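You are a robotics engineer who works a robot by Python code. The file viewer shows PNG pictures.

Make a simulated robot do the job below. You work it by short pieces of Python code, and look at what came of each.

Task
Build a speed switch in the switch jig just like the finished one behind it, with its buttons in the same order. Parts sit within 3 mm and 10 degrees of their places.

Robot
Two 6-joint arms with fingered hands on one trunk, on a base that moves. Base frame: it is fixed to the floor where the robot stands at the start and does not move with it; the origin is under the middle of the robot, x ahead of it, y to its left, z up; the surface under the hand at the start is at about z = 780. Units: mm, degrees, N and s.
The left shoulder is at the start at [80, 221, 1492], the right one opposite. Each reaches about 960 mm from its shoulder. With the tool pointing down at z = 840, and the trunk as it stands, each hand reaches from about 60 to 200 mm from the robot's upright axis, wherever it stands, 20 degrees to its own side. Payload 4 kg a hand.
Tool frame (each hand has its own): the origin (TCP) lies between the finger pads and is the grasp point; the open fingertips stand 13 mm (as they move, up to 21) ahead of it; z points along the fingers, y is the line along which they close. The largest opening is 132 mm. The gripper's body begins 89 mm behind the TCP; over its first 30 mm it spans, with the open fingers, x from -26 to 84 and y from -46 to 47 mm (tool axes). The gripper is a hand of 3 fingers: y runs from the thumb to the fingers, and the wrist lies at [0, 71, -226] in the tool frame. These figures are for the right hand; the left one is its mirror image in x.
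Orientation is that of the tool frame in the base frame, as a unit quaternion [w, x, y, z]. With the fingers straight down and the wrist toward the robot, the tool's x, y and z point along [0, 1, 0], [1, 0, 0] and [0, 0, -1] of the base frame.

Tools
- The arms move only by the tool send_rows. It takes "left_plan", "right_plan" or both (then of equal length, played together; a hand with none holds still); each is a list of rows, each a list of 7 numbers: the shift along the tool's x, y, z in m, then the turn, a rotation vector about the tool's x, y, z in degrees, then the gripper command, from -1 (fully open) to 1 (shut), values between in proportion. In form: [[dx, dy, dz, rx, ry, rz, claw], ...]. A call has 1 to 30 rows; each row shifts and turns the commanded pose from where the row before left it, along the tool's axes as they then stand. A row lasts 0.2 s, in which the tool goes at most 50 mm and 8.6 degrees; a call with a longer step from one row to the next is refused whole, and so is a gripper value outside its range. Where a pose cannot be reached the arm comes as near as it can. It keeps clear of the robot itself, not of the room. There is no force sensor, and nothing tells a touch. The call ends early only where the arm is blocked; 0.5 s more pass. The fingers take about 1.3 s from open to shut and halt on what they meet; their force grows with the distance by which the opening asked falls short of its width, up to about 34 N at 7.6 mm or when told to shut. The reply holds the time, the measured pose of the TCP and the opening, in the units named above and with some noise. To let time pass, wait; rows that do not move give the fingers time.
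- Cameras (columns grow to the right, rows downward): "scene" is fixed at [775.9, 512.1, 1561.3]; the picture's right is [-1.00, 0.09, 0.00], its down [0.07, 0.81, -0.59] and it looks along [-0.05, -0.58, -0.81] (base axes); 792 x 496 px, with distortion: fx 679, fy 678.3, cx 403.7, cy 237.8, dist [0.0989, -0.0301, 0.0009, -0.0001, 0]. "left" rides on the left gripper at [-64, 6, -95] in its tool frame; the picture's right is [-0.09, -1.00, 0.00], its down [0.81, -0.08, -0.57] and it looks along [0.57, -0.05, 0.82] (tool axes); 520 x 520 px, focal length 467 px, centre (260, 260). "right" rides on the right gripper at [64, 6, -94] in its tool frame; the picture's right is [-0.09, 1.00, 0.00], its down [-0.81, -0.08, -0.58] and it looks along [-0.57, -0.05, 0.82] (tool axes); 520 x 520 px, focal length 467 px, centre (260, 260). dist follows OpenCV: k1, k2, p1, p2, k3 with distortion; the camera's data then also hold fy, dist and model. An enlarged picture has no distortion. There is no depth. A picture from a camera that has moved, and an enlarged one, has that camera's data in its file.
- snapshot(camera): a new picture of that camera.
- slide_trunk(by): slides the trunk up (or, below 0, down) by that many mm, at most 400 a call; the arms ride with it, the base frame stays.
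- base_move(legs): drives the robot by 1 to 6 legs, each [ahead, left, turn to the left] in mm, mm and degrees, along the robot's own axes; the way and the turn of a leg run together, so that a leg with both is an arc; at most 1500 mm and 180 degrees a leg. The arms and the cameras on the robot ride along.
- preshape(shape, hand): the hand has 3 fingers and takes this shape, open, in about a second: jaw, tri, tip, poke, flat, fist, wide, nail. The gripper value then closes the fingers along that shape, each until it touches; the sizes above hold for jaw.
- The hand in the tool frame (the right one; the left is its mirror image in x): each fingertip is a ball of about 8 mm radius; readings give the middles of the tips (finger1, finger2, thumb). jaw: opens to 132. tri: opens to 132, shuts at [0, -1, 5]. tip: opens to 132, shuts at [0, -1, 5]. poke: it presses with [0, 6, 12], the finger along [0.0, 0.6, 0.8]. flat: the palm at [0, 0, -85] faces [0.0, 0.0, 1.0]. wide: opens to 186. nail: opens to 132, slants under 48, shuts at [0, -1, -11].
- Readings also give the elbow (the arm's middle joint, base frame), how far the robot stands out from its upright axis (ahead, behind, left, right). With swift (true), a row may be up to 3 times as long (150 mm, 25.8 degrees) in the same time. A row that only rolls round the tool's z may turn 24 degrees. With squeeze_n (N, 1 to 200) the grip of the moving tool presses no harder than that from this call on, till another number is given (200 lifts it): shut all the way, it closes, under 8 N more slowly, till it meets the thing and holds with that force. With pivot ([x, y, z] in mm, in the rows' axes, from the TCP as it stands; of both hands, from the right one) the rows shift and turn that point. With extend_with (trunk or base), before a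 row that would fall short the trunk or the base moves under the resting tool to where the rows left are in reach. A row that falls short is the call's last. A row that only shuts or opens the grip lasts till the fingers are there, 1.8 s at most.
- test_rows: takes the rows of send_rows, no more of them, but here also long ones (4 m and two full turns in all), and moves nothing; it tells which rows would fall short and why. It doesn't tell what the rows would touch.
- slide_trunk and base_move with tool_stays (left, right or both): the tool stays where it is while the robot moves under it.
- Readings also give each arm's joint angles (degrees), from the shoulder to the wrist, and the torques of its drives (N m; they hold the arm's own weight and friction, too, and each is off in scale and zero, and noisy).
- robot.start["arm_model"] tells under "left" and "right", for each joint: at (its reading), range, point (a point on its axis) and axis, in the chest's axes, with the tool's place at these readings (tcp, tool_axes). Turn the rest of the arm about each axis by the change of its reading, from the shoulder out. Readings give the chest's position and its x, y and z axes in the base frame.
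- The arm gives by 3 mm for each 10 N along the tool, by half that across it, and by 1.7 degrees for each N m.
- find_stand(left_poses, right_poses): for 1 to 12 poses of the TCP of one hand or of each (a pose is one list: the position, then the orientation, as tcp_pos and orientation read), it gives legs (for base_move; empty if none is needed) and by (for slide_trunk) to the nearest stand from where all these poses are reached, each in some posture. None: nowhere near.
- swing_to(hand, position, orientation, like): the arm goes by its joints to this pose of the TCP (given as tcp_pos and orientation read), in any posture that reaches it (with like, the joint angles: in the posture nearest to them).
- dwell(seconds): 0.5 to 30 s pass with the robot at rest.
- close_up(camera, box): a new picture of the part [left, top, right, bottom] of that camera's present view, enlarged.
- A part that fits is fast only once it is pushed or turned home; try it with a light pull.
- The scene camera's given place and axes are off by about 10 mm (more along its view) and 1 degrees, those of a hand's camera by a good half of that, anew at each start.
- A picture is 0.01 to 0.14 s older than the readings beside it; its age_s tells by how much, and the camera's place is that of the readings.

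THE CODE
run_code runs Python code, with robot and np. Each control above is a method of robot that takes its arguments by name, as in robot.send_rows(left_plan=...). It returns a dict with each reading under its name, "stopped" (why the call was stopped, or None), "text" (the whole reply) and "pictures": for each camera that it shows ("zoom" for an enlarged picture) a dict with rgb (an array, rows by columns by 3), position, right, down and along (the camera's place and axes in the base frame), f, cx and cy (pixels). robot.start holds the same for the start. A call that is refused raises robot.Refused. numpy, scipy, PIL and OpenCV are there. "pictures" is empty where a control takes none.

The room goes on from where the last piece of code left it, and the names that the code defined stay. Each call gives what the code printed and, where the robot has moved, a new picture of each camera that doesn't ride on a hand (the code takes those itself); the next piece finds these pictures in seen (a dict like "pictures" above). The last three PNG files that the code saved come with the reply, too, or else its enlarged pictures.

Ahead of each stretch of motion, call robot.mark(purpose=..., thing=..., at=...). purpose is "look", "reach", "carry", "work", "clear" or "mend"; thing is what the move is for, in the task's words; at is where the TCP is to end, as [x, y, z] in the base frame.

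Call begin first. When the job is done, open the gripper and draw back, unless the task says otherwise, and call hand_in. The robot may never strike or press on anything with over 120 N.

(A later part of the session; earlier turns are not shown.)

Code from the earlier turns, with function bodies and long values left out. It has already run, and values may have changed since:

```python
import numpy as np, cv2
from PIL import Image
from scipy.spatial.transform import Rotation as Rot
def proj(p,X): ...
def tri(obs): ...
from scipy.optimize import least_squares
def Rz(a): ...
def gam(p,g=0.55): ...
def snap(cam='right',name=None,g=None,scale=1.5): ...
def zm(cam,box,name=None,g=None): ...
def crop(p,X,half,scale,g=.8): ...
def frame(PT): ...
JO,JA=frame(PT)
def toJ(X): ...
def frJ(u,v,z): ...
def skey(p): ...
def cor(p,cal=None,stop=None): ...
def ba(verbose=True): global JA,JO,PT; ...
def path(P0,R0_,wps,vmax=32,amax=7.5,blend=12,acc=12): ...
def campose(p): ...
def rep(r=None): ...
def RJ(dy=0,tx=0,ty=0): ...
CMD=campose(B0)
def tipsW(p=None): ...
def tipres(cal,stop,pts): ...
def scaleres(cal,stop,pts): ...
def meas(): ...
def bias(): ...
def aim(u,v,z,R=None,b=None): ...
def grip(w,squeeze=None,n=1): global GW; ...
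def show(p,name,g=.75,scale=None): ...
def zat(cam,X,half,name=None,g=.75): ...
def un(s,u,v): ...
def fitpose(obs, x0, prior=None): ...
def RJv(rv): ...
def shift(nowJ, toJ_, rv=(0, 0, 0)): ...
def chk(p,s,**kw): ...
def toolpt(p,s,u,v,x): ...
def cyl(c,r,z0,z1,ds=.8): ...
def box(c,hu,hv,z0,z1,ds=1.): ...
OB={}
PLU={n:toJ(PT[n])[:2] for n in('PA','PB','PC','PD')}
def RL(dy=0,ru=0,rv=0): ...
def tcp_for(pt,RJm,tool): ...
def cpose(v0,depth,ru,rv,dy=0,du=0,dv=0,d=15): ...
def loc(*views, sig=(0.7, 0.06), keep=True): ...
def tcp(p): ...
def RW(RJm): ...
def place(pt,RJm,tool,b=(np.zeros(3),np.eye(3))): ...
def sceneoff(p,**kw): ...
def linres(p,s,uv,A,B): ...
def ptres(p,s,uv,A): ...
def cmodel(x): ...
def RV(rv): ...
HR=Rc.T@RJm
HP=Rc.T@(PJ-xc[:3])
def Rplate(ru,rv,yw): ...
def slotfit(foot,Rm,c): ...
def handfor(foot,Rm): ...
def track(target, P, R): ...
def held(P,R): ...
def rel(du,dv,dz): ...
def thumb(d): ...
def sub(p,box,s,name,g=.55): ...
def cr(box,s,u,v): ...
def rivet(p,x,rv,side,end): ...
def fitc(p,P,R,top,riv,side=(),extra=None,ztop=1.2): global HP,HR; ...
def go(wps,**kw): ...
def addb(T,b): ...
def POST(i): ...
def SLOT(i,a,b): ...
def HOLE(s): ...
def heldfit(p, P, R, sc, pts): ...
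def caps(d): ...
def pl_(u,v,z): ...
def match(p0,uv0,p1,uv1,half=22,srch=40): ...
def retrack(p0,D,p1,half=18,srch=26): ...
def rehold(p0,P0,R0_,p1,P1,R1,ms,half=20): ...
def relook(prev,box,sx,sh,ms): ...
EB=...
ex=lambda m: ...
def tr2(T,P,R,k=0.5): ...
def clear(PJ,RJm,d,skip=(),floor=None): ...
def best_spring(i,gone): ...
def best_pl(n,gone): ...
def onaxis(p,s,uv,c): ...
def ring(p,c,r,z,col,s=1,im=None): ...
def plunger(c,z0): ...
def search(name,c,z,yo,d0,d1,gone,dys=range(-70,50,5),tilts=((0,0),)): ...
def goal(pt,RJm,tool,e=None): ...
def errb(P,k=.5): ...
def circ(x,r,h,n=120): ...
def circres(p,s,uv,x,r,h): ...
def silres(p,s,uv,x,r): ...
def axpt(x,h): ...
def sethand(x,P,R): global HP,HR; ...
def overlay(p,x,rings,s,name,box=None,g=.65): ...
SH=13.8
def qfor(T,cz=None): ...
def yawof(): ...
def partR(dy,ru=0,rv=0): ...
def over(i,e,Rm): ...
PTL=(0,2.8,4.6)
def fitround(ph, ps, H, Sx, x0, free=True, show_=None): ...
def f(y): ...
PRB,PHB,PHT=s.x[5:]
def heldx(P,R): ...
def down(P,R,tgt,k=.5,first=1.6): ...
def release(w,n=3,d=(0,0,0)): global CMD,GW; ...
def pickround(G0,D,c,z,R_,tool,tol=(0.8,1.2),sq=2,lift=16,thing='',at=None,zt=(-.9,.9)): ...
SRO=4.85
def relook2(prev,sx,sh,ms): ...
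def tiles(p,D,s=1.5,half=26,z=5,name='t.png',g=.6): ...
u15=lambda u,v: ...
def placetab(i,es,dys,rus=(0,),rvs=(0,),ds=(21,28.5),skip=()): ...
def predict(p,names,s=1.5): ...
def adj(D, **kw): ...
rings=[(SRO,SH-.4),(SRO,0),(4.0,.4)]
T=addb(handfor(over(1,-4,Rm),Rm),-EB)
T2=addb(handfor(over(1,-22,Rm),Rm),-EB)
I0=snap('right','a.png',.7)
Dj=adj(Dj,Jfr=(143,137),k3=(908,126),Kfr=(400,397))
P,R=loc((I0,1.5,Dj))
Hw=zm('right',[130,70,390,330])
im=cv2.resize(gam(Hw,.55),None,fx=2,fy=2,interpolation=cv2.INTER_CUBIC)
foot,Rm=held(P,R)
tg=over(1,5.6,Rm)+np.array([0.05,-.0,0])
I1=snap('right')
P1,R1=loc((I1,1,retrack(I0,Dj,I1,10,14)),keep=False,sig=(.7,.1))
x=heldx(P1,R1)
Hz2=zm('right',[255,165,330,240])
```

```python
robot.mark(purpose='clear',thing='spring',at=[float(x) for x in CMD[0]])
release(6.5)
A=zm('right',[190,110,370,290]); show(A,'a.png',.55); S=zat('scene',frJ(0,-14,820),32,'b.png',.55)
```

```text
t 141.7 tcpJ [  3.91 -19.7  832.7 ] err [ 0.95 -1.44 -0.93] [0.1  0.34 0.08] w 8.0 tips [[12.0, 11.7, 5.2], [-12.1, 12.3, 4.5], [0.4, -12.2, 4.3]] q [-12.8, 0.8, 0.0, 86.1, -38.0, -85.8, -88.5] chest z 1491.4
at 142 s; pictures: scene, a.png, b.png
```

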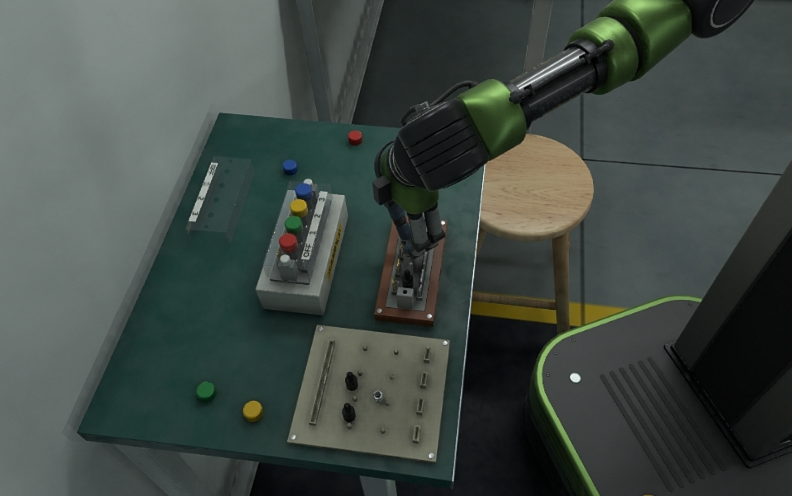

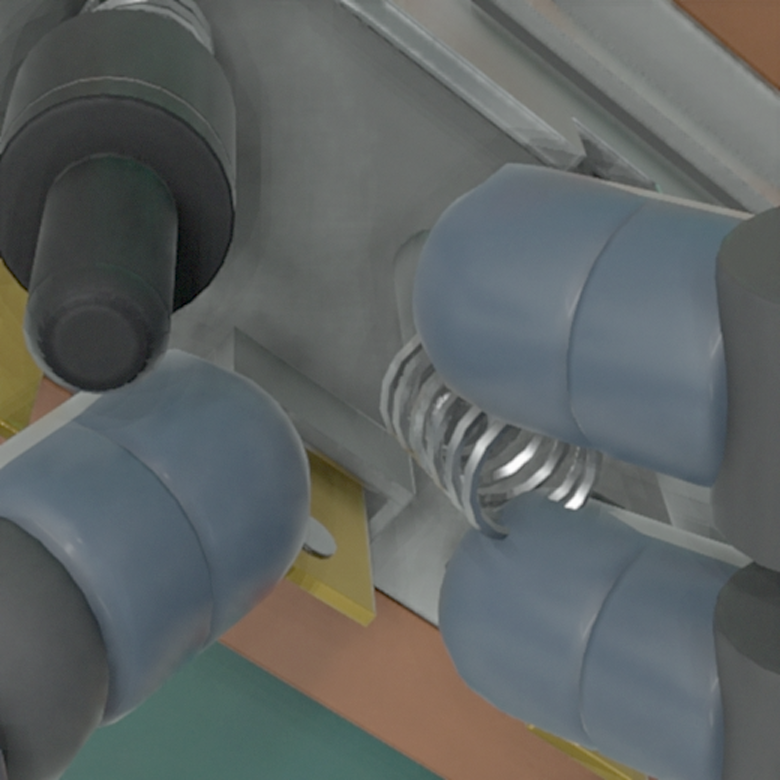

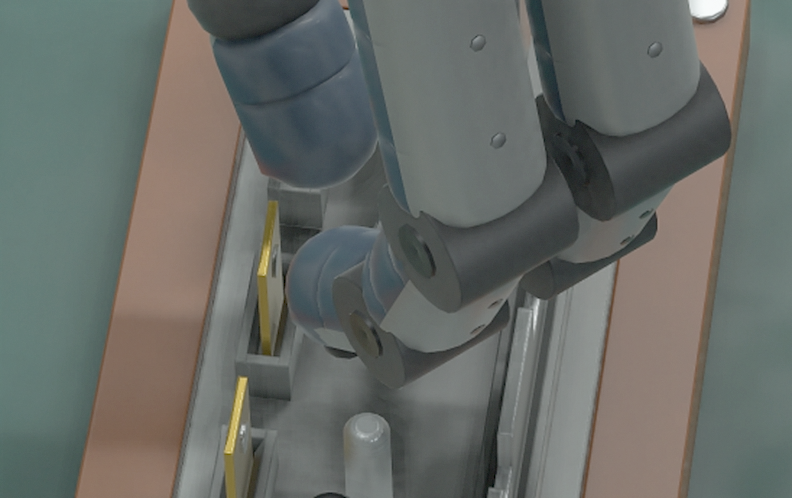

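```python
I2=snap('right'); P2,R2=loc((I2,1,retrack(I0,Dj,I2,10,14)),keep=False,sig=(.7,.1))
Hz3=zm('right',[265,160,345,250]); 
print(OB['bar'].min(0),OB['bar'].max(0))
for c_ in caps(24): print(np.round(c_[0],1),np.round(c_[1],1),c_[2])
RJ2=Rz(-JA)@R2; PJ2=toJ(P2)
def clear2(PJ,RJm,d,idx,skip=()):
    out={}
    C=caps(d)
    for k in idx:
        a,b,r_=C[k]; a=PJ+RJm@a; b=PJ+RJm@b; ab=b-a
        for n,X in OB.items():
            if n in skip or np.abs(X.mean(0)[1]-PJ[1])>90: continue
            t=np.clip((X-a)@ab/(ab@ab),0,1); dd=np.linalg.norm(X-a-t[:,None]*ab,axis=1).min()-r_
            if dd<out.get(n,(9,))[0]: out[n]=(round(float(dd),1),k)
    return sorted((v[0],n,v[1]) for n,v in out.items())[:4]
for dz in (0,2,4,6):
    print(dz,clear2(PJ2-[0,0,dz],RJ2,24,range(len(caps(24)))))
show(Hz3,'a.png',.55)
```

```text
loc [ 0.33  0.3   0.06  0.03 -0.02  0.04] res [1.  0.8 0.2] tcpJ [  4.16 -18.75 832.03]
[-18.  -52.  804.7] [-16.   52.  815.2]
[12.  10.8  5.1] [ 12.   26.4 -13.7] 8.5
[  9.   26.4 -13.7] [ 15.   26.4 -13.7] 8.2
[ 12.   26.4 -13.7] [ 12.   38.7 -44.5] 9.5
[ 12.   38.7 -44.5] [ 12  25 -90] 11
[-12.   10.8   5.1] [-12.   26.4 -13.7] 8.5
[-15.   26.4 -13.7] [ -9.   26.4 -13.7] 8.2
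[-12.   26.4 -13.7] [-12.   38.7 -44.5] 9.5
[-12.   38.7 -44.5] [-12  25 -90] 11
[  0.  -13.2   3.8] [  0.  -24.  -11.9] 8.7
[  0.  -24.  -11.9] [  0.  -42.  -41.5] 10.5
[  0.  -42.  -41.5] [  0 -30 -90] 12
[ 9.  13.8 12.8] [ 9.  18.9  6.7] 2.2
[15.  13.8 12.8] [15.  18.9  6.7] 2.2
[-15.   13.8  12.8] [-15.   18.9   6.7] 2.2
[-9.  13.8 12.8] [-9.  18.9  6.7] 2.2
[ -3.  -17.   11.2] [ -3.  -21.5   4.6] 2.2
[  3.  -17.   11.2] [  3.  -21.5   4.6] 2.2
0 [(1.9, 'c1', 16), (2.0, 'bar', 12), (2.6, 'c2', 8), (3.2, 'pl0', 8)]
2 [(0.0, 'bar', 12), (0.8, 'c1', 16), (1.4, 'c2', 8), (3.0, 'post1', 0)]
4 [(-1.8, 'bar', 12), (-0.3, 'c1', 16), (0.5, 'c2', 8), (2.3, 'post1', 4)]
6 [(-2.1, 'bar', 12), (-1.2, 'c1', 16), (-0.1, 'c2', 8), (1.9, 'post1', 4)]
at 142 s; pictures: a.png
```

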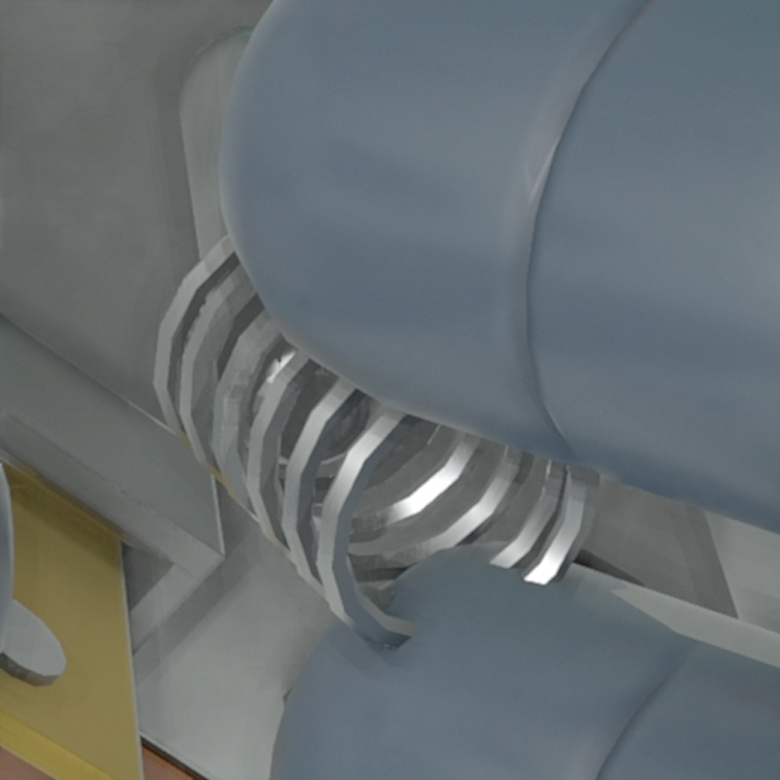

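```python
x0=np.r_[-0.3,-14,816,-15,-15]
def f(x):
    out=[circres(Hz3,1.5,uv,x,SRO,SH-.4)/.1 for uv in [(322,510),(325,590),(375,645),(345,450),(400,410),(600,490),(585,545),(555,580)]]+[circres(Hz3,1.5,uv,x,SRO,.4)/.1 for uv in [(155,330),(155,390),(185,275),(228,238)]]
    top=R2.T@(axpt(x,11.8)-P2)
    return np.r_[out,(top[2]-4.7)/.7,(top[0]+.3)/.4]
s=least_squares(f,x0,loss='soft_l1'); xs=s.x; print(xs,np.round(s.fun,1),'pivot in tool',R2.T@(axpt(xs,11.8)-P2),'foot',R2.T@(axpt(xs,0)-P2), 'post top in tool',R2.T@(frJ(-.15,-13.65,821.1)-P2))
overlay(Hz3,xs,rings,1.5,'a.png')
PC1=np.array([-.15,-13.65])
def posefor(dy,tx,ty,d,off,zp):
    Rj=RL(dy)@RV([tx,ty,0]); yh=RL(dy)[:,1]
    return np.r_[PC1,zp]+yh*off-Rj@np.array([0,d/2-0.3,4.9]),Rj
res=[]
for dy in range(-65,1,5):
  for tx in (-20,-10,0,10,20):
    for ty in (-8,0,8):
        cs=[clear(*posefor(dy,tx,ty,d,off,823.5),d,skip=('post1',)) for d,off in((17,1.5),(20,8))]
        res.append((min(c[0] for c in cs),dy,tx,ty,cs))
for r_ in sorted(res,reverse=True)[:14]: print(r_)
print(Rot.from_matrix(RL(-47).T@RJ2).as_rotvec(degrees=True))
```

```text
[ -0.79 -14.99 818.44 -15.12 -13.38] [ 0.7 -0.3  0.5  2.9 -0.1  2.8  2.9  0.5  1.3 -0.1  0.8 -0.1 -2.7  3.2] pivot in tool [ 0.98 10.11  2.84] foot [ 1.3   5.66 13.77] post top in tool [-0.13  6.29 11.15]
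(1.7, -15, 20, 8, [(1.7, 'c2', 8), (2.1, 'bar', 12)])
(1.4, -10, 20, 8, [(1.4, 'pl0', 0), (2.6, 'bar', 11)])
(1.4, -20, 20, 8, [(1.7, 'c2', 8), (1.4, 'bar', 12)])
(1.1, -5, 20, 8, [(1.1, 'pl0', 0), (1.8, 'bar', 13)])
(1.0, -10, 20, 0, [(1.2, 'pl0', 0), (1.0, 'bar', 12)])
(0.9, -5, 20, 0, [(0.9, 'pl0', 0), (1.6, 'bar', 12)])
(0.9, -25, 20, 8, [(1.8, 'c2', 8), (0.9, 'bar', 12)])
(0.8, 0, 20, 8, [(0.8, 'pl0', 0), (0.8, 'bar', 13)])
(0.7, 0, 20, 0, [(0.7, 'pl0', 0), (2.2, 'pl0', 0)])
(0.7, 0, 20, -8, [(0.8, 'pl0', 0), (0.7, 'bar', 12)])
(0.7, -30, 20, 8, [(1.9, 'c2', 8), (0.7, 'bar', 12)])
(0.5, -15, 20, 0, [(1.6, 'pl0', 0), (0.5, 'bar', 12)])
(0.4, -5, 20, -8, [(0.9, 'pl0', 0), (0.4, 'bar', 12)])
(0.1, -35, 20, 8, [(1.4, 'c2', 4), (0.1, 'bar', 12)])
[-1.96 -1.08 -0.09]
at 142 s; pictures: a.png
```

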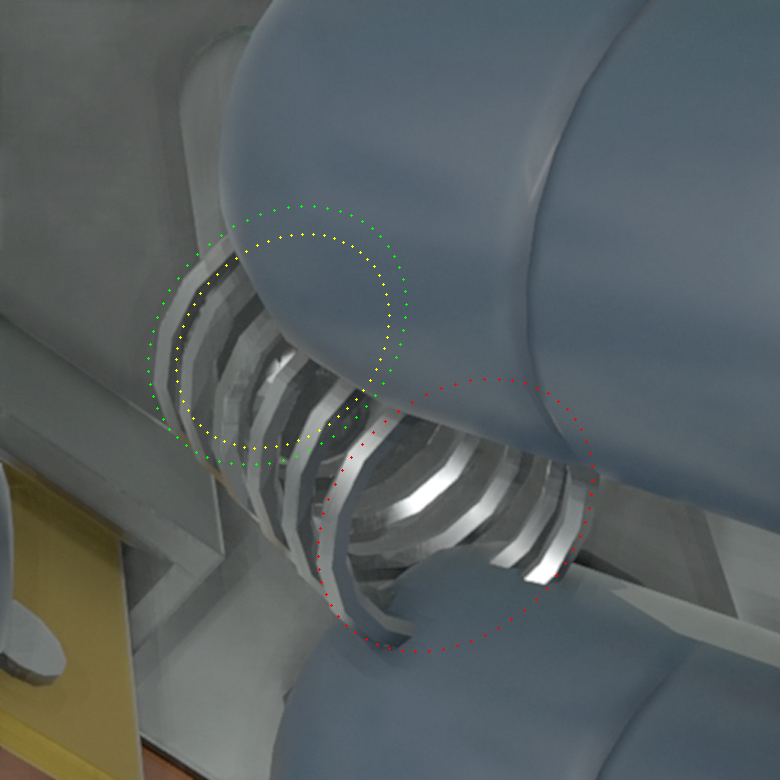

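```python
for dy,tx,ty in((-15,20,4),(-18,20,5),(-15,22,5),(-18,24,5)):
    print(dy,tx,ty,[clear(*posefor(dy,tx,ty,d,off,823.5),d,skip=('post1',)) for d,off in((18.5,2.2),(18.5,5),(18.5,8.5))],qfor((frJ(*posefor(dy,tx,ty,18.5,2.2,823.5)[0]),RW(posefor(dy,tx,ty,18.5,2.2,823.5)[1]))))
robot.mark(purpose='mend',thing='spring',at=[float(x) for x in rel(0,0,-1.5)[0]])
go([rel(0,0,-1.5)],w=1.5,wspan=(0,.7),vmax=.5,acc=.5,extra=1)
I3=snap('right'); P3,R3=loc((I3,1,retrack(I0,Dj,I3,10,14)),keep=False,sig=(.7,.1))
Hz4=zm('right',[255,160,345,250]); show(Hz4,'a.png',.55); print('post top in tool',R3.T@(frJ(-.15,-13.65,821.1)-P3))
```

```text
-15 20 4 [(2.1, 'pl0', 0), (2.5, 'c2', 8), (1.0, 'bar', 12)] [-24.49  -5.02   0.    84.85 -61.88 -68.74 -94.72]
-18 20 5 [(2.2, 'c2', 8), (2.6, 'c2', 8), (0.8, 'bar', 12)] [-24.98  -3.37   0.    83.09 -61.92 -72.35 -93.65]
-15 22 5 [(2.1, 'pl0', 0), (2.9, 'bar', 12), (1.2, 'bar', 12)] [-25.77  -4.64   0.    83.56 -64.35 -70.   -93.19]
-18 24 5 [(2.5, 'pl0', 0), (2.5, 'bar', 12), (0.9, 'bar', 12)] [-27.06  -3.55   0.    81.53 -66.45 -73.45 -89.73]
t 147.9 tcpJ [  3.65 -18.63 831.9 ] err [ 0.7  -0.37 -0.23] [0.1  0.34 0.08] w 6.3 tips [[12.0, 10.2, 5.7], [-12.1, 10.6, 4.6], [-0.1, -8.9, 3.7]] q [-12.8, 0.9, 0.0, 85.9, -38.0, -85.6, -88.4] chest z 1491.4
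loc [ 0.56 -0.11 -0.16 -0.   -0.01  0.  ] res [0.9 0.6 0.3] tcpJ [  4.   -18.18 830.94]
post top in tool [ 0.13  5.81 10.04]
at 148 s; pictures: scene, a.png
```

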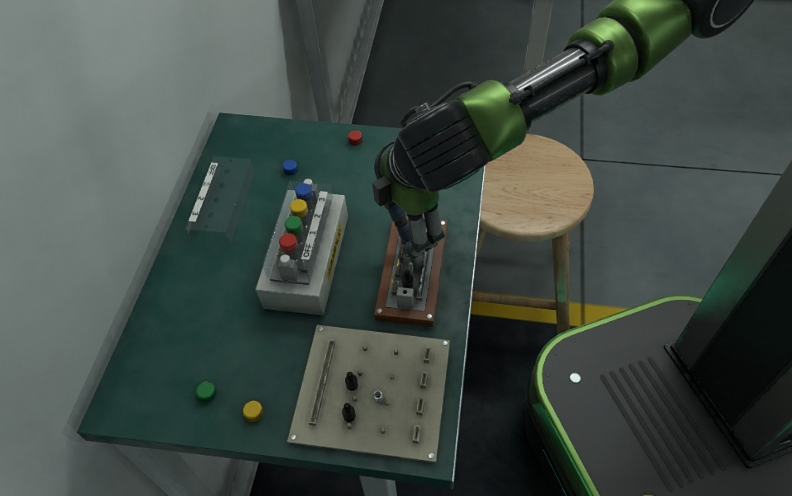

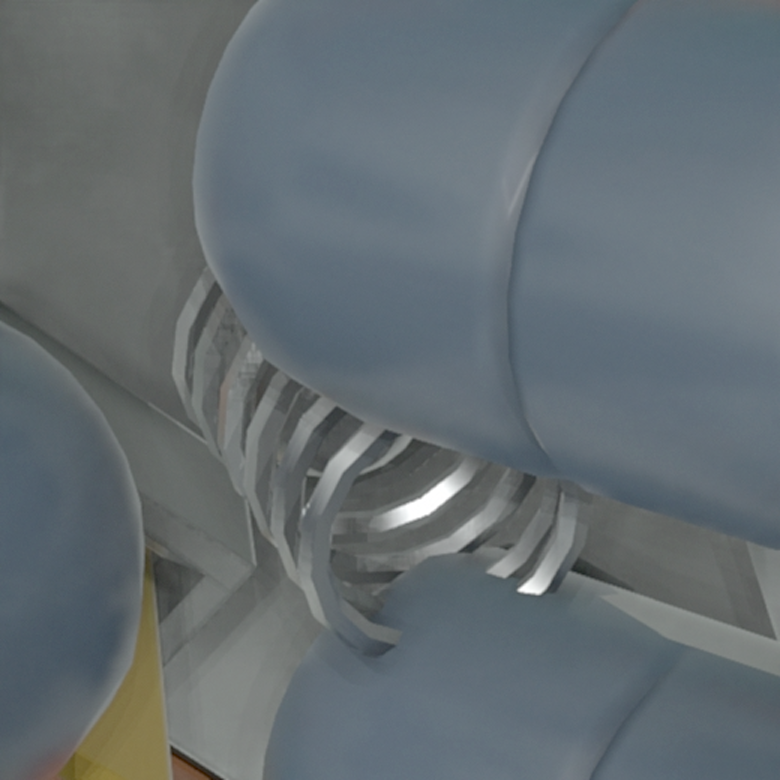

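```python
e3=Rz(-JA)@(P3-CMD[0]); print(e3)
def pf(dy,tx,ty,off,zp,yl=10.2):
    Rj=RL(dy)@RV([tx,ty,0]); yh=RL(dy)[:,1]
    return np.r_[PC1,zp]+yh*off-Rj@np.array([0,yl,5.0]),Rj
print(pf(-47,-2,-1,4.5,826)[0],toJ(P3))
W=[(-45,2,0,3.4,825.6),(-38,9,2,2.9,825.2),(-28,15,4,2.8,824.6),(-20,19,5,2.8,824.0),(-16,21,5,3.0,823.6)]
for w_ in W: print(w_,clear(*pf(*w_),21,skip=('post1',)))
wps=[(frJ(*(pf(*w_)[0]-e3)),RW(pf(*w_)[1])) for w_ in W]
go(wps,test=True,vmax=12,amax=3,acc=5,blend=4)
```

```text
[ 1.05  0.08 -1.19]
[  3.79 -18.   830.64] [  4.   -18.18 830.94]
(-45, 2, 0, 3.4, 825.6) (0.7, 'bar', 12)
(-38, 9, 2, 2.9, 825.2) (2.0, 'bar', 12)
(-28, 15, 4, 2.8, 824.6) (2.6, 'c2', 8)
(-20, 19, 5, 2.8, 824.0) (3.2, 'pl0', 0)
(-16, 21, 5, 3.0, 823.6) (2.7, 'pl0', 0)
16 every row is in reach
right fingertips at the last pose, as now bent (base frame): [[738.0, -27.0, 825.0], [749.0, -6.0, 823.0], [759.0, -25.0, 833.0]]
at 150 s; pictures: scene
```

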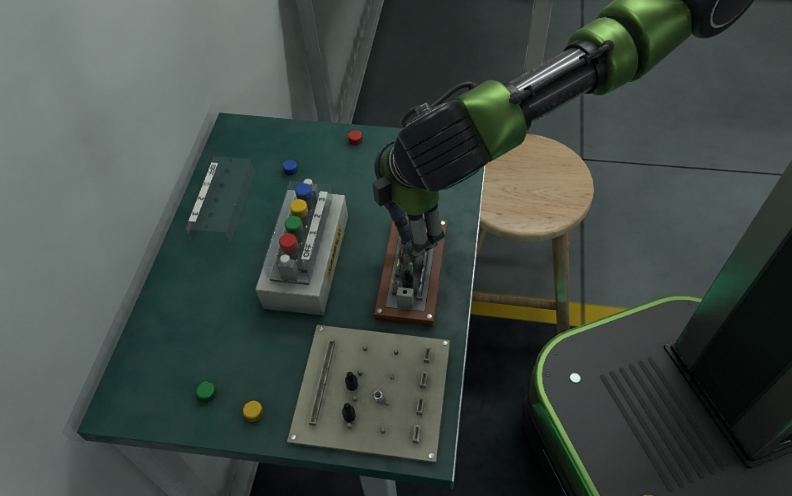

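```python
robot.mark(purpose='mend',thing='spring',at=[float(x) for x in wps[-1][0]])
go(wps,vmax=12,amax=3,acc=5,blend=4,extra=1)
I4=snap('right','a.png',.7); Is=zat('scene',frJ(0,-14,822),28,'b.png',.55)
Hz5=zm('right',[255,160,345,250]); show(Hz5,'c.png',.55)
Dj4=predict(I4,['Jnr','Jfr','Jnl','Jfl',HOLE(-1),HOLE(1),'Kfr']);print(Dj4)
```

```text
t 153.7 tcpJ [  3.45 -15.69 834.2 ] err [-0.06 -1.22  1.11] [-0.3  -0.14 -0.12] w 6.2 tips [[12.0, 10.2, 5.7], [-12.2, 9.1, 5.4], [-0.1, -8.9, 3.7]] q [-25.6, -4.6, 0.0, 84.5, -63.0, -71.4, -94.1] chest z 1491.4
{'Jfr': (np.float64(258.5), np.float64(22.6)), 'Jnl': (np.float64(709.7), np.float64(585.4)), 'Jfl': (np.float64(465.2), np.float64(581.2)), (np.float64(-0.6779999999999999), np.float64(-62.35), 827.7): (np.float64(354.6), np.float64(57.8)), (np.float64(0.07800000000000001), np.float64(63.65), 827.7): (np.float64(541.2), np.float64(635.6)), 'Kfr': (np.float64(314.1), np.float64(621.5))}
at 154 s; pictures: scene, a.png, b.png, c.png
```

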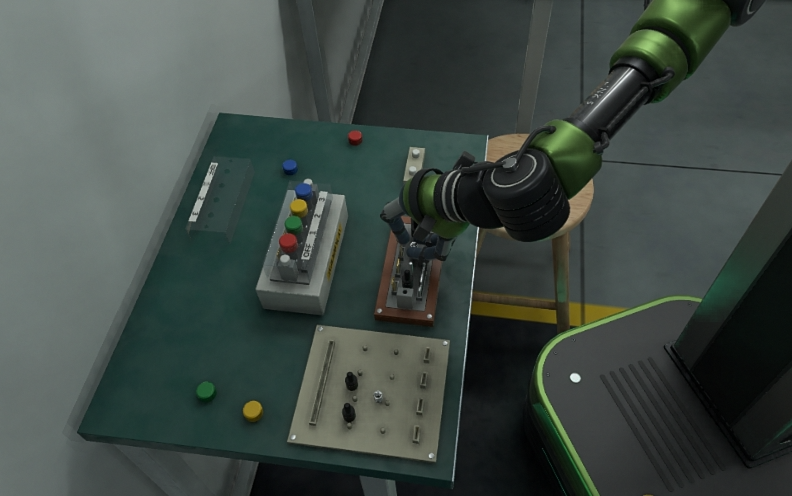

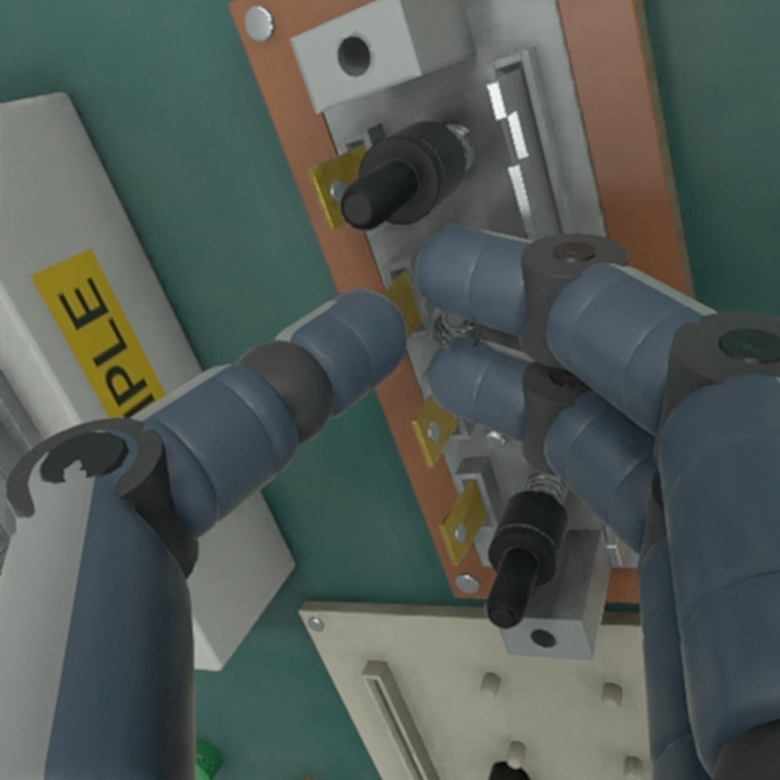

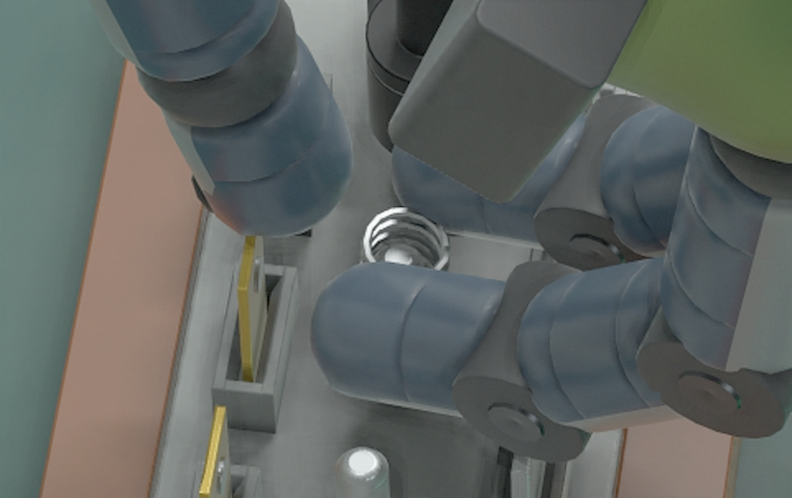

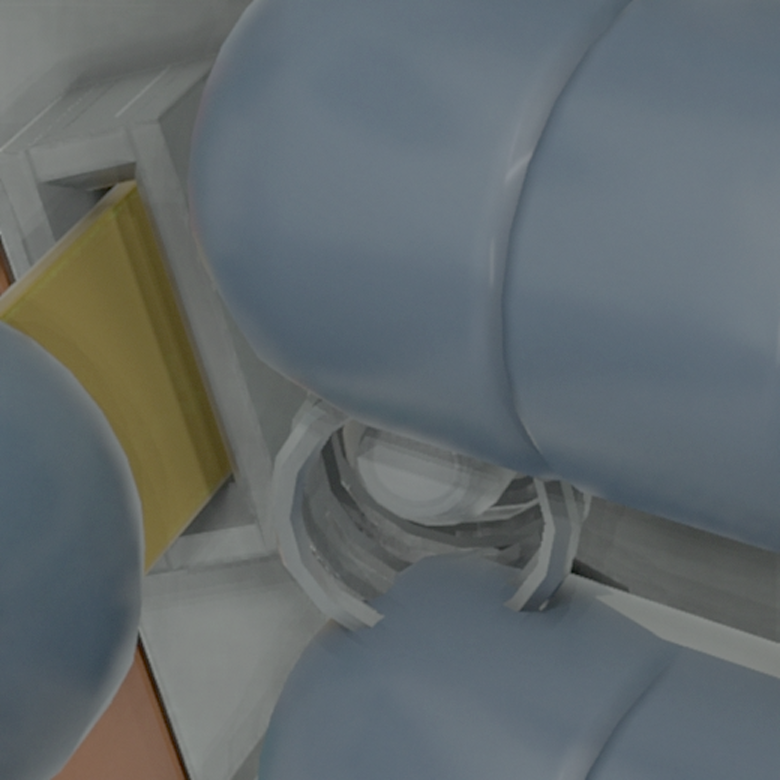

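```python
Dj4={'Jfr':(258.8,23),'Jfl':(467,582.5),HOLE(-1):(354,56),HOLE(1):(543.5,638),'Kfr':(316,623.5)}
P4,R4=loc((I4,1.5,Dj4)); RJ4=Rz(-JA)@R4
print('finger line J',toJ(P4)+RJ4@np.array([0,9.8,5.2]),'e',Rz(-JA)@(P4-CMD[0]))
H=[('r',uv,SRO,SH-.4) for uv in [(272,500),(285,565),(335,620),(300,425),(590,500),(575,565),(545,608)]]
Sl=[('r',uv,SRO,SH-.4) for uv in [(363,248),(375,220),(403,207),(435,217),(451,250)]]
HR0,HP0=HR.copy(),HP.copy()
x,P,R=fitround(Hz5,Is,H,Sl,np.r_[0,-14,813,0,-8],free=False)
print('top',toJ(axpt(x,SH)),'top in tool',R4.T@(axpt(x,SH)-P4))
print('post top',toJ(tri([(cor(Hz5),*un(1.5,418,470)),(cor(Is),398,258)])[0]) if 0 else '')
print(proj(cor(Is),frJ(*PC1,821.1)),(proj(cor(Hz5),frJ(*PC1,821.1))+.5)*1.5)
overlay(Hz5,x,rings,1.5,'a.png'); overlay(Is,x,rings,2,'b.png',box=[280,120,560,400])
```

```text
loc [ 0.44 -0.06 -0.57 -0.01 -0.01 -0.05] res [0.5 0.4 1.3 0.4 1.1] tcpJ [  4.39 -14.55 832.32]
finger line J [ -2.76 -13.15 823.96] e [ 0.88 -0.08 -0.77]
res [ 1.9  1.2 -0.4  3.3  6.6  2.7  1.   2.6 -0.5  0.3  0.2 -0.1  1.3 -0.  -0.  -0.3 -0.2]
part [  0.43 -13.09 812.11  -2.61  -9.31] foot in tool [-2.18 11.12 17.77] axis in tool deg [  5.25 -11.39]
top [ -1.8  -12.47 825.71] top in tool [-0.78  8.47  3.76]
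post top 
[[396.72 256.08]] [[409.11 445.96]]
at 154 s; pictures: a.png, b.png
```

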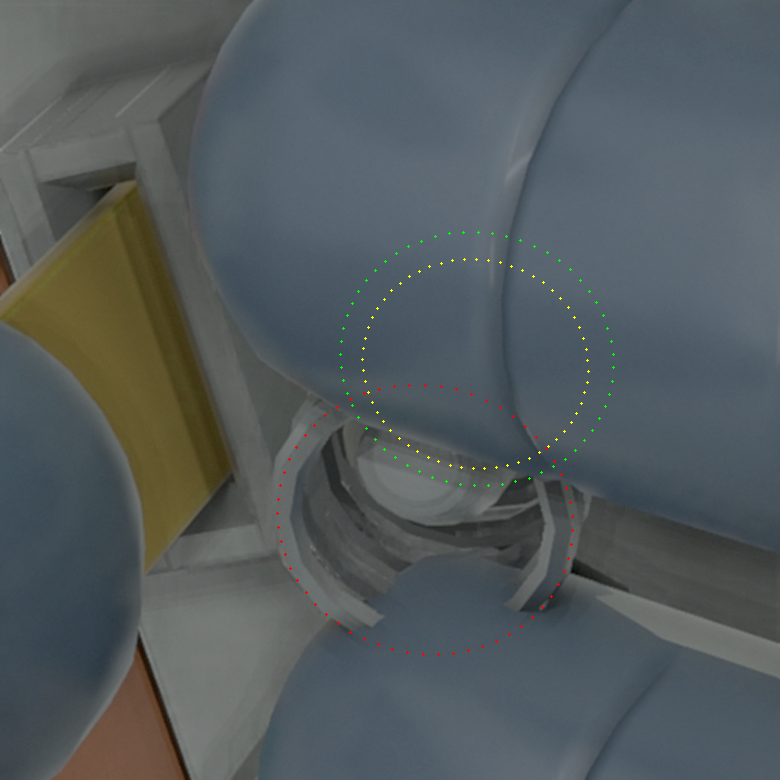

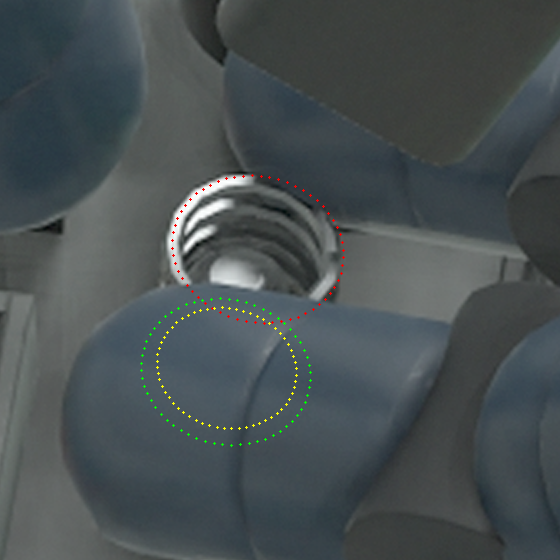

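```python
yh=RL(-16)[:,1]; d_=yh*4.0+np.array([0,0,-.6])
print(clear(toJ(P4)+d_,RJ4,24,skip=('post1',)))
robot.mark(purpose='mend',thing='spring',at=[float(x) for x in rel(*d_)[0]])
go([rel(*d_)],w=6,vmax=1.5,acc=1.5,extra=1)
Is=zat('scene',frJ(0,-14,818),28,'b.png',.55)
Hz5=zm('right',[215,130,375,290]); show(Hz5,'c.png',.55)
```

```text
(0.7, 'bar', 12)
t 155.4 tcpJ [  1.34 -12.5  831.8 ] err [ 1.67  0.87 -0.69] [-0.14 -0.14 -0.1 ] w 5.4 tips [[12.6, 11.1, 4.9], [-12.7, 10.9, 5.8], [0.0, -11.5, 3.7]] q [-26.1, -4.6, 0.0, 84.3, -63.1, -71.7, -93.7] chest z 1491.4
at 156 s; pictures: scene, b.png, c.png
```

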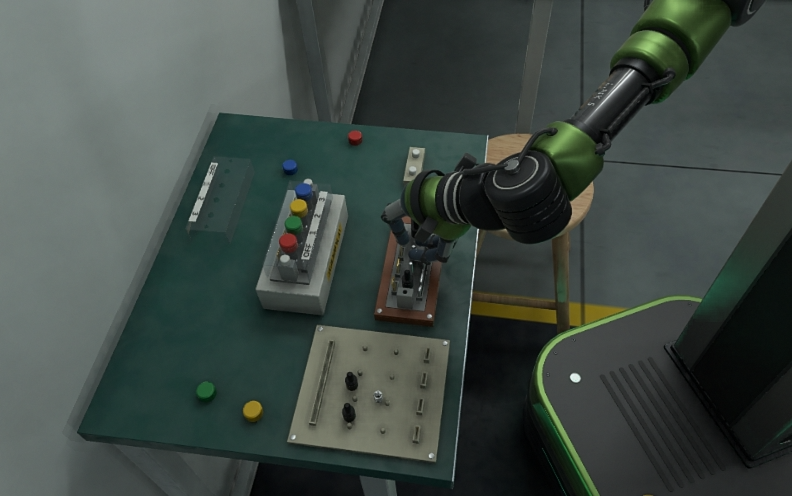

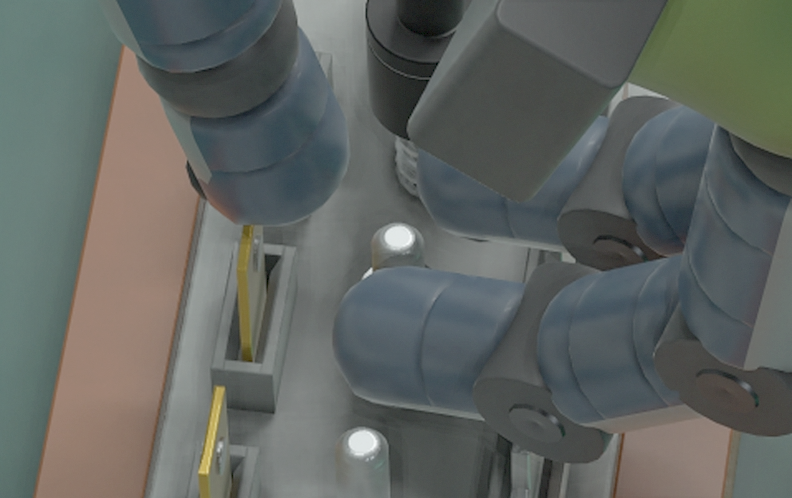

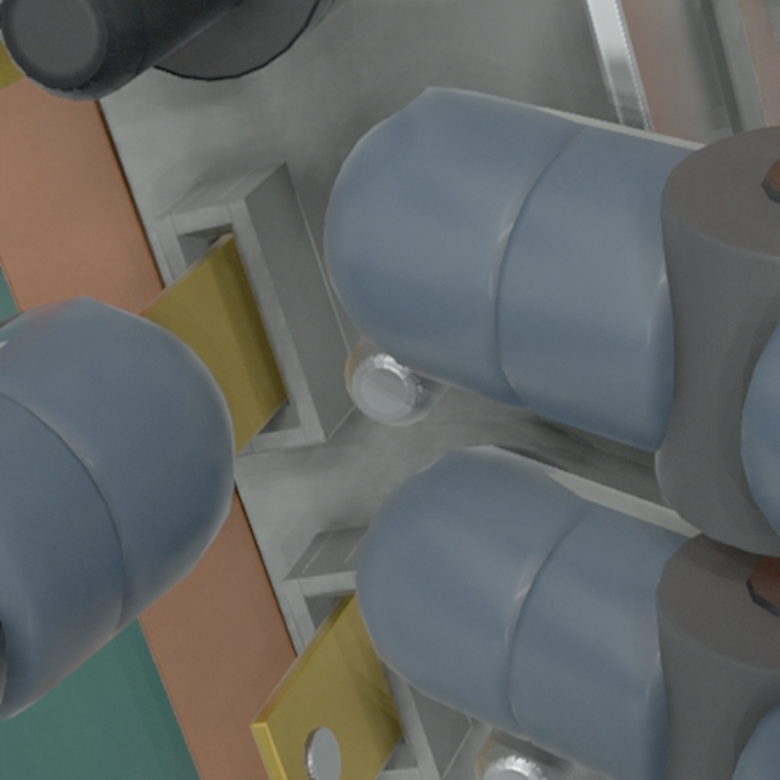

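```python
OB['spr1']=OB['spr3']+np.array([0,-56,0])
for z in (799.9,800.6):
  for dy in (-15,-10,-5,0,5,10,20,40): print(z,search('PA',PLU['PA'],z,2.8,29.5,22,(),dys=[dy]))
for dy in (-10,0,10): print(search('PA',PLU['PA'],799.9,2.8,29.5,22,(),dys=[dy],tilts=[(0,0),(0,5),(0,-5),(5,0),(-5,0)]))
for dz in (0,5,10,15,20,25,30,35): print(dz,clear(toJ(CMD[0])+EB+[0,0,dz],Rz(-JA)@CMD[1],23))
```

```text
799.9 [(-1.5, -15, (0, 0), (8.9, 'PB'), (-1.5, 'peg2_43'))]
799.9 [(-1.4, -10, (0, 0), (8.5, 's3'), (-1.4, 'peg2_43'))]
799.9 [(-1.2, -5, (0, 0), (7.4, 's3'), (-1.2, 'peg2_43'))]
799.9 [(-0.6, 0, (0, 0), (6.6, 's3'), (-0.6, 'peg1_43'))]
799.9 [(-1.5, 5, (0, 0), (6.0, 's3'), (-1.5, 'peg1_43'))]
799.9 [(-1.4, 10, (0, 0), (5.6, 's3'), (-1.4, 'peg1_43'))]
799.9 [(-0.9, 20, (0, 0), (5.6, 's3'), (-0.9, 'peg1_43'))]
799.9 [(-1.0, 40, (0, 0), (8.0, 's3'), (-1.0, 'peg1_43'))]
800.6 [(-0.8, -15, (0, 0), (9.0, 'PB'), (-0.8, 'peg2_43'))]
800.6 [(-0.8, -10, (0, 0), (9.0, 's3'), (-0.8, 'peg2_43'))]
800.6 [(-0.7, -5, (0, 0), (7.9, 's3'), (-0.7, 'peg2_43'))]
800.6 [(-0.2, 0, (0, 0), (7.0, 's3'), (-0.2, 'peg1_43'))]
800.6 [(-0.8, 5, (0, 0), (6.4, 's3'), (-0.8, 'peg1_43'))]
800.6 [(-0.8, 10, (0, 0), (6.0, 's3'), (-0.8, 'peg1_43'))]
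800.6 [(-0.5, 20, (0, 0), (6.0, 's3'), (-0.5, 'peg1_43'))]
800.6 [(-0.5, 40, (0, 0), (8.2, 's3'), (-0.5, 'peg1_43'))]
[(-0.1, -10, (0, -5), (9.0, 's3'), (-0.1, 'peg2_43')), (-0.6, -10, (-5, 0), (10.0, 'PB'), (-0.6, 'peg2_43'))]
[(0.4, 0, (-5, 0), (8.1, 's3'), (0.4, 'peg1_43')), (-0.4, 0, (0, 5), (5.9, 's3'), (-0.4, 'peg2_43'))]
[(-0.1, 10, (0, 5), (4.7, 's3'), (-0.1, 'peg1_43')), (-0.6, 10, (-5, 0), (6.7, 's3'), (-0.6, 'peg1_43'))]
0 (1.0, 'bar', 12)
5 (4.7, 'post1', 4)
10 (6.8, 'post1', 14)
15 (8.7, 'pl0', 0)
20 (8.8, 'pl0', 0)
25 (10.1, 'pl0', 0)
30 (12.6, 'pl0', 0)
35 (15.2, 'pl0', 12)
at 156 s; pictures: none, as the robot has not moved
```

```python
c=PLU['PA']; R_=RL(0)@RV([-4,0,0])
robot.mark(purpose='reach',thing='plunger',at=[float(x) for x in goal([*c,799.8],R_,PTL)[0]])
go([rel(0,0,14),(frJ(1,-8,868),RW(RL(-13)@RV([15,3,0]))),(frJ(8,25,879),RW(RL(-9)@RV([9,2,0]))),(frJ(35,115,872),RW(RL(-2))),goal([*c,850],R_,PTL),goal([*c,833],R_,PTL),goal([*c,813],R_,PTL)],w=13,wspan=(.3,.7),extra=1)
G0=snap('right','a.png',.7)
D=predict(G0,['g0','g1','g2','g3','pegA','pegB','PA','PB','s3','Jnl','Jfl','Knr','Kfr','Knl','Kfl']); print(D); tiles(G0,D)
```

```text
t 158.3 tcpJ [ 53.57 179.51 816.4 ] err [ 2.04  0.28 -2.19] [-0.16  0.06 -0.1 ] w 13.1 tips [[12.4, 14.4, 5.8], [-11.3, 14.0, 5.2], [-0.3, -16.1, 3.5]] q [-22.7, 27.2, 0.0, 47.3, -34.1, -55.4, -113.4] chest z 1493.3
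{'g2': (np.float64(644.6), np.float64(172.9)), 'g3': (np.float64(627.1), np.float64(323.4)), 'pegA': (np.float64(444.2), np.float64(195.4)), 'pegB': (np.float64(451.6), np.float64(345.8)), 'PA': (np.float64(427.2), np.float64(339.3)), 'PB': (np.float64(459.9), np.float64(496.0)), 's3': (np.float64(587.3), np.float64(329.5)), 'Kfl': (np.float64(227.7), np.float64(529.8))}
at 158 s; pictures: scene, a.png, t.png
```

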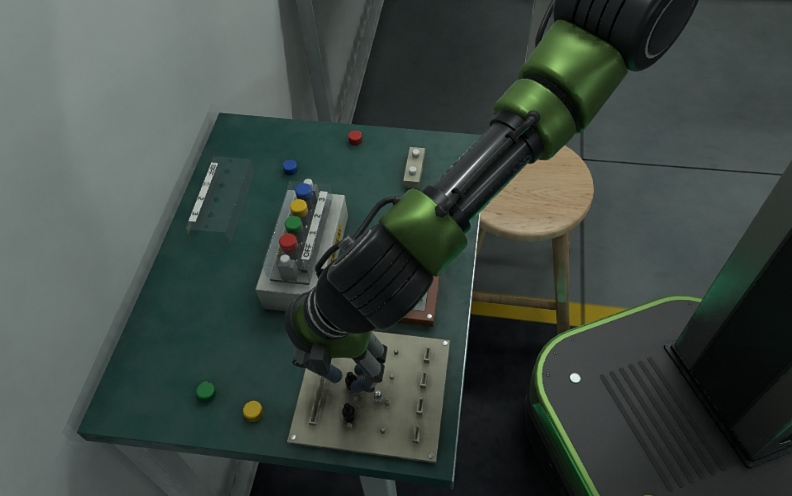

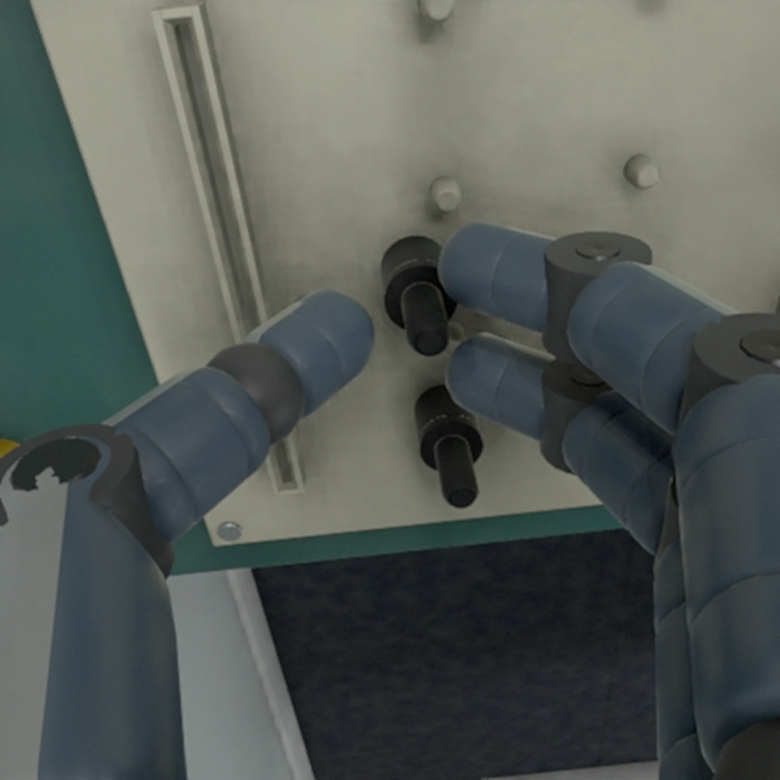

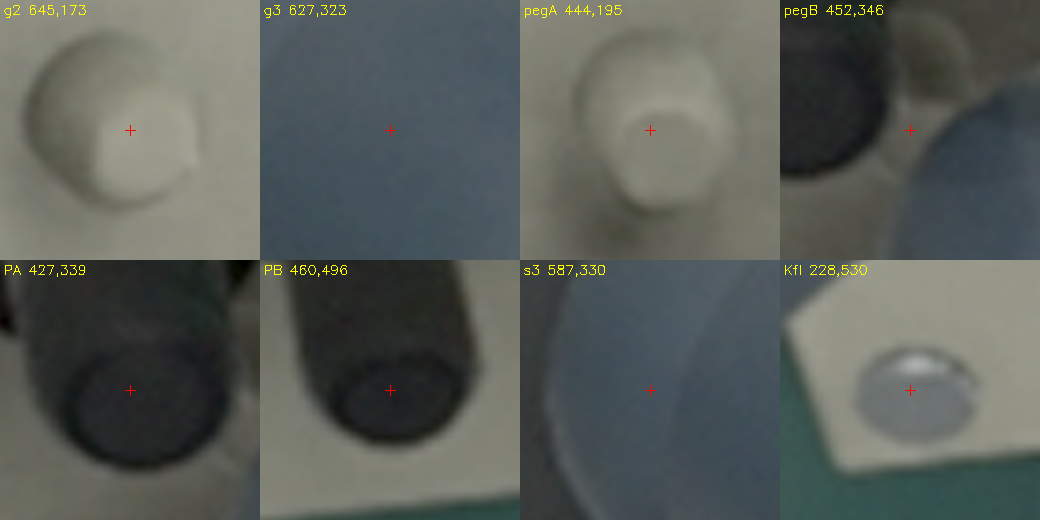

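```python
D=adj(D,g2=(145,143),pegA=(667,155),PA=(142,406),PB=(398,396),Kfl=(916,399))
ok=pickround(G0,D,PLU['PA'],799.8,R_,PTL,sq=3,lift=22,thing='plunger',at=frJ(0,-14,836))
print(ok)
H3=zm('right',[205,110,365,270]); show(H3,'a.png',.55); Sx=zat('scene',frJ(*PLU['PA'],822),32,'b.png',.55)
```

```text
loc [ 0.27 -0.6  -0.22 -0.01 -0.01  0.01] res [0.6 1.7 0.2 0.9 0.5] tcpJ [ 53.42 180.28 815.52]
err [ 1.89  1.05 -3.07]
t 159.5 tcpJ [ 52.84 178.71 804.6 ] err [ 1.36  0.11 -1.92] [-0.16  0.06 -0.1 ] w 13.1 tips [[12.4, 14.4, 5.8], [-11.3, 14.0, 5.2], [-0.3, -16.1, 3.5]] q [-22.7, 28.1, 0.0, 43.8, -35.2, -53.2, -111.6] chest z 1493.3
loc [-0.12 -0.08 -0.92 -0.01  0.01  0.  ] res [0.5 1.4 0.7 0.4 0.7] tcpJ [ 52.43 179.26 804.86]
off in tool [ 0.03 -0.94  0.6 ]
t 160.5 tcpJ [ 52.48 178.94 804.8 ] err [ 1.    0.34 -1.72] [-0.18  0.22 -0.1 ] w 5.6 tips [[12.9, 11.9, 6.5], [-12.5, 11.7, 5.1], [0.6, -11.2, 4.4]] q [-22.7, 28.1, 0.0, 43.8, -35.1, -53.3, -111.6] chest z 1493.3
t 162.1 tcpJ [ 53.17 178.18 827.4 ] err [ 1.7  -0.42 -1.12] [-0.23 -0.03 -0.1 ] w 5.5 tips [[11.6, 11.1, 5.5], [-12.5, 11.7, 5.1], [0.6, -11.2, 4.4]] q [-22.6, 25.9, 0.0, 51.4, -33.1, -57.6, -115.3] chest z 1493.3
True
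at 162 s; pictures: scene, a.png, b.png
```

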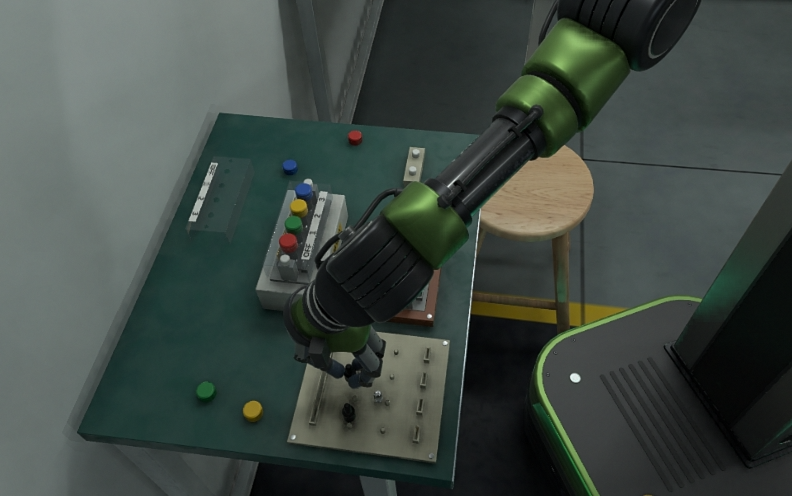

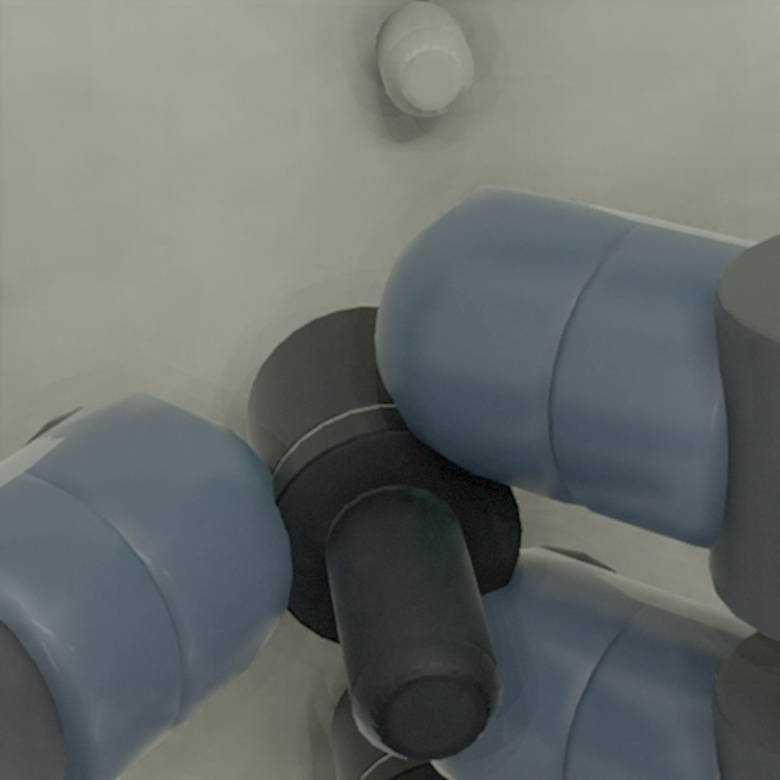

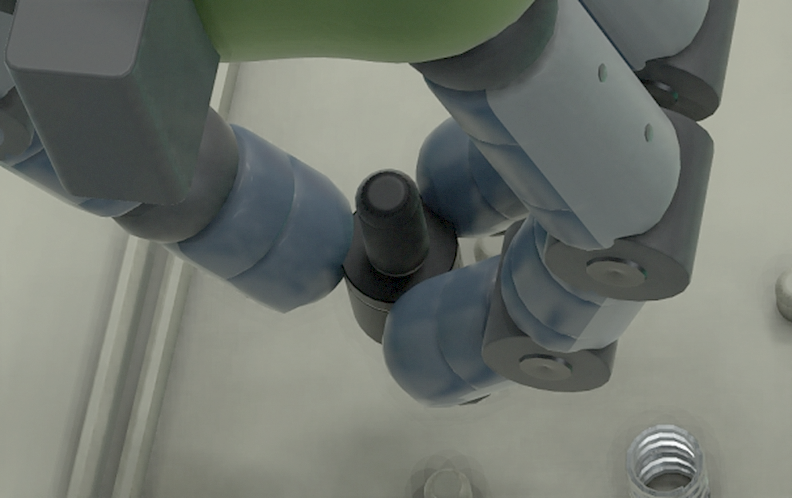

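```python
del OB['PA']
H2=snap('right'); P,R=loc((H2,1,retrack(G0,[k for k in D if k not in('PA','PB')],H2,12,20)),keep=False)
H=[('c',(434,715),PHT),('r',(277,500),PRB,PHB),('r',(320,456),PRB,PHB),('r',(390,430),PRB,PHB),('r',(521,530),PRB,PHB),('r',(505,587),PRB,PHB),('r',(305,624),PRB,PHB),('r',(300,329),PRB,0),('r',(256,380),PRB,0),('r',(365,307),PRB,0)]
Sl=[('c',(387,190),PHT),('r',(344,268),PRB,PHB),('r',(457,245),PRB,PHB),('r',(365,294),PRB,PHB),('r',(385,302),PRB,PHB),('r',(365,331),PRB,0),('r',(380,342),PRB,0)]
x,P,R=fitround(H3,Sx,H,Sl,np.r_[PLU['PA'],807,0,0])
prings=[(PRB,PHB),(PRB,0),(2.4,PHT),(3.9,PHB)]
overlay(H3,x,prings,1.5,'a.png'); overlay(Sx,x,prings,1.5,'b.png',box=[250,120,550,400])
placetab(1,(4,6),range(-40,21,10),rus=(0,),rvs=(-6,-3,0),ds=(22,28))
```

```text
loc [-0.54  0.55  0.25  0.01  0.01  0.  ] res [0.3 0.2] tcpJ [ 53.67 178.52 827.08]
res [ 0.2  1.9  0.4 -1.1 -0.6  0.   1.2  0.6  0.3  0.1  0.8 -0.3  0.3 -0.5 -0.7  0.4  0.8 -0.2 -0.3 -0.3  0.6 -0.3 -0.3 -0.1]
part [ 49.99 178.67 808.11  -2.08  -0.89] foot in tool [ 0.21  2.05 18.92] axis in tool deg [-1.95  4.81]
4 [(3.4, -40, 0, -6, 'c2'), (2.8, -20, 0, -6, 'c2'), (2.8, -40, 0, -3, 'c2'), (2.7, -30, 0, -6, 'c2'), (2.6, 0, 0, -6, 'c2')]
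6 [(1.9, -40, 0, -6, 'c2'), (1.4, -40, 0, -3, 'c2'), (1.0, -40, 0, 0, 'c2'), (0.8, -20, 0, -6, 'c2'), (0.7, 10, 0, -6, 'c2')]
at 162 s; pictures: a.png, b.png
```

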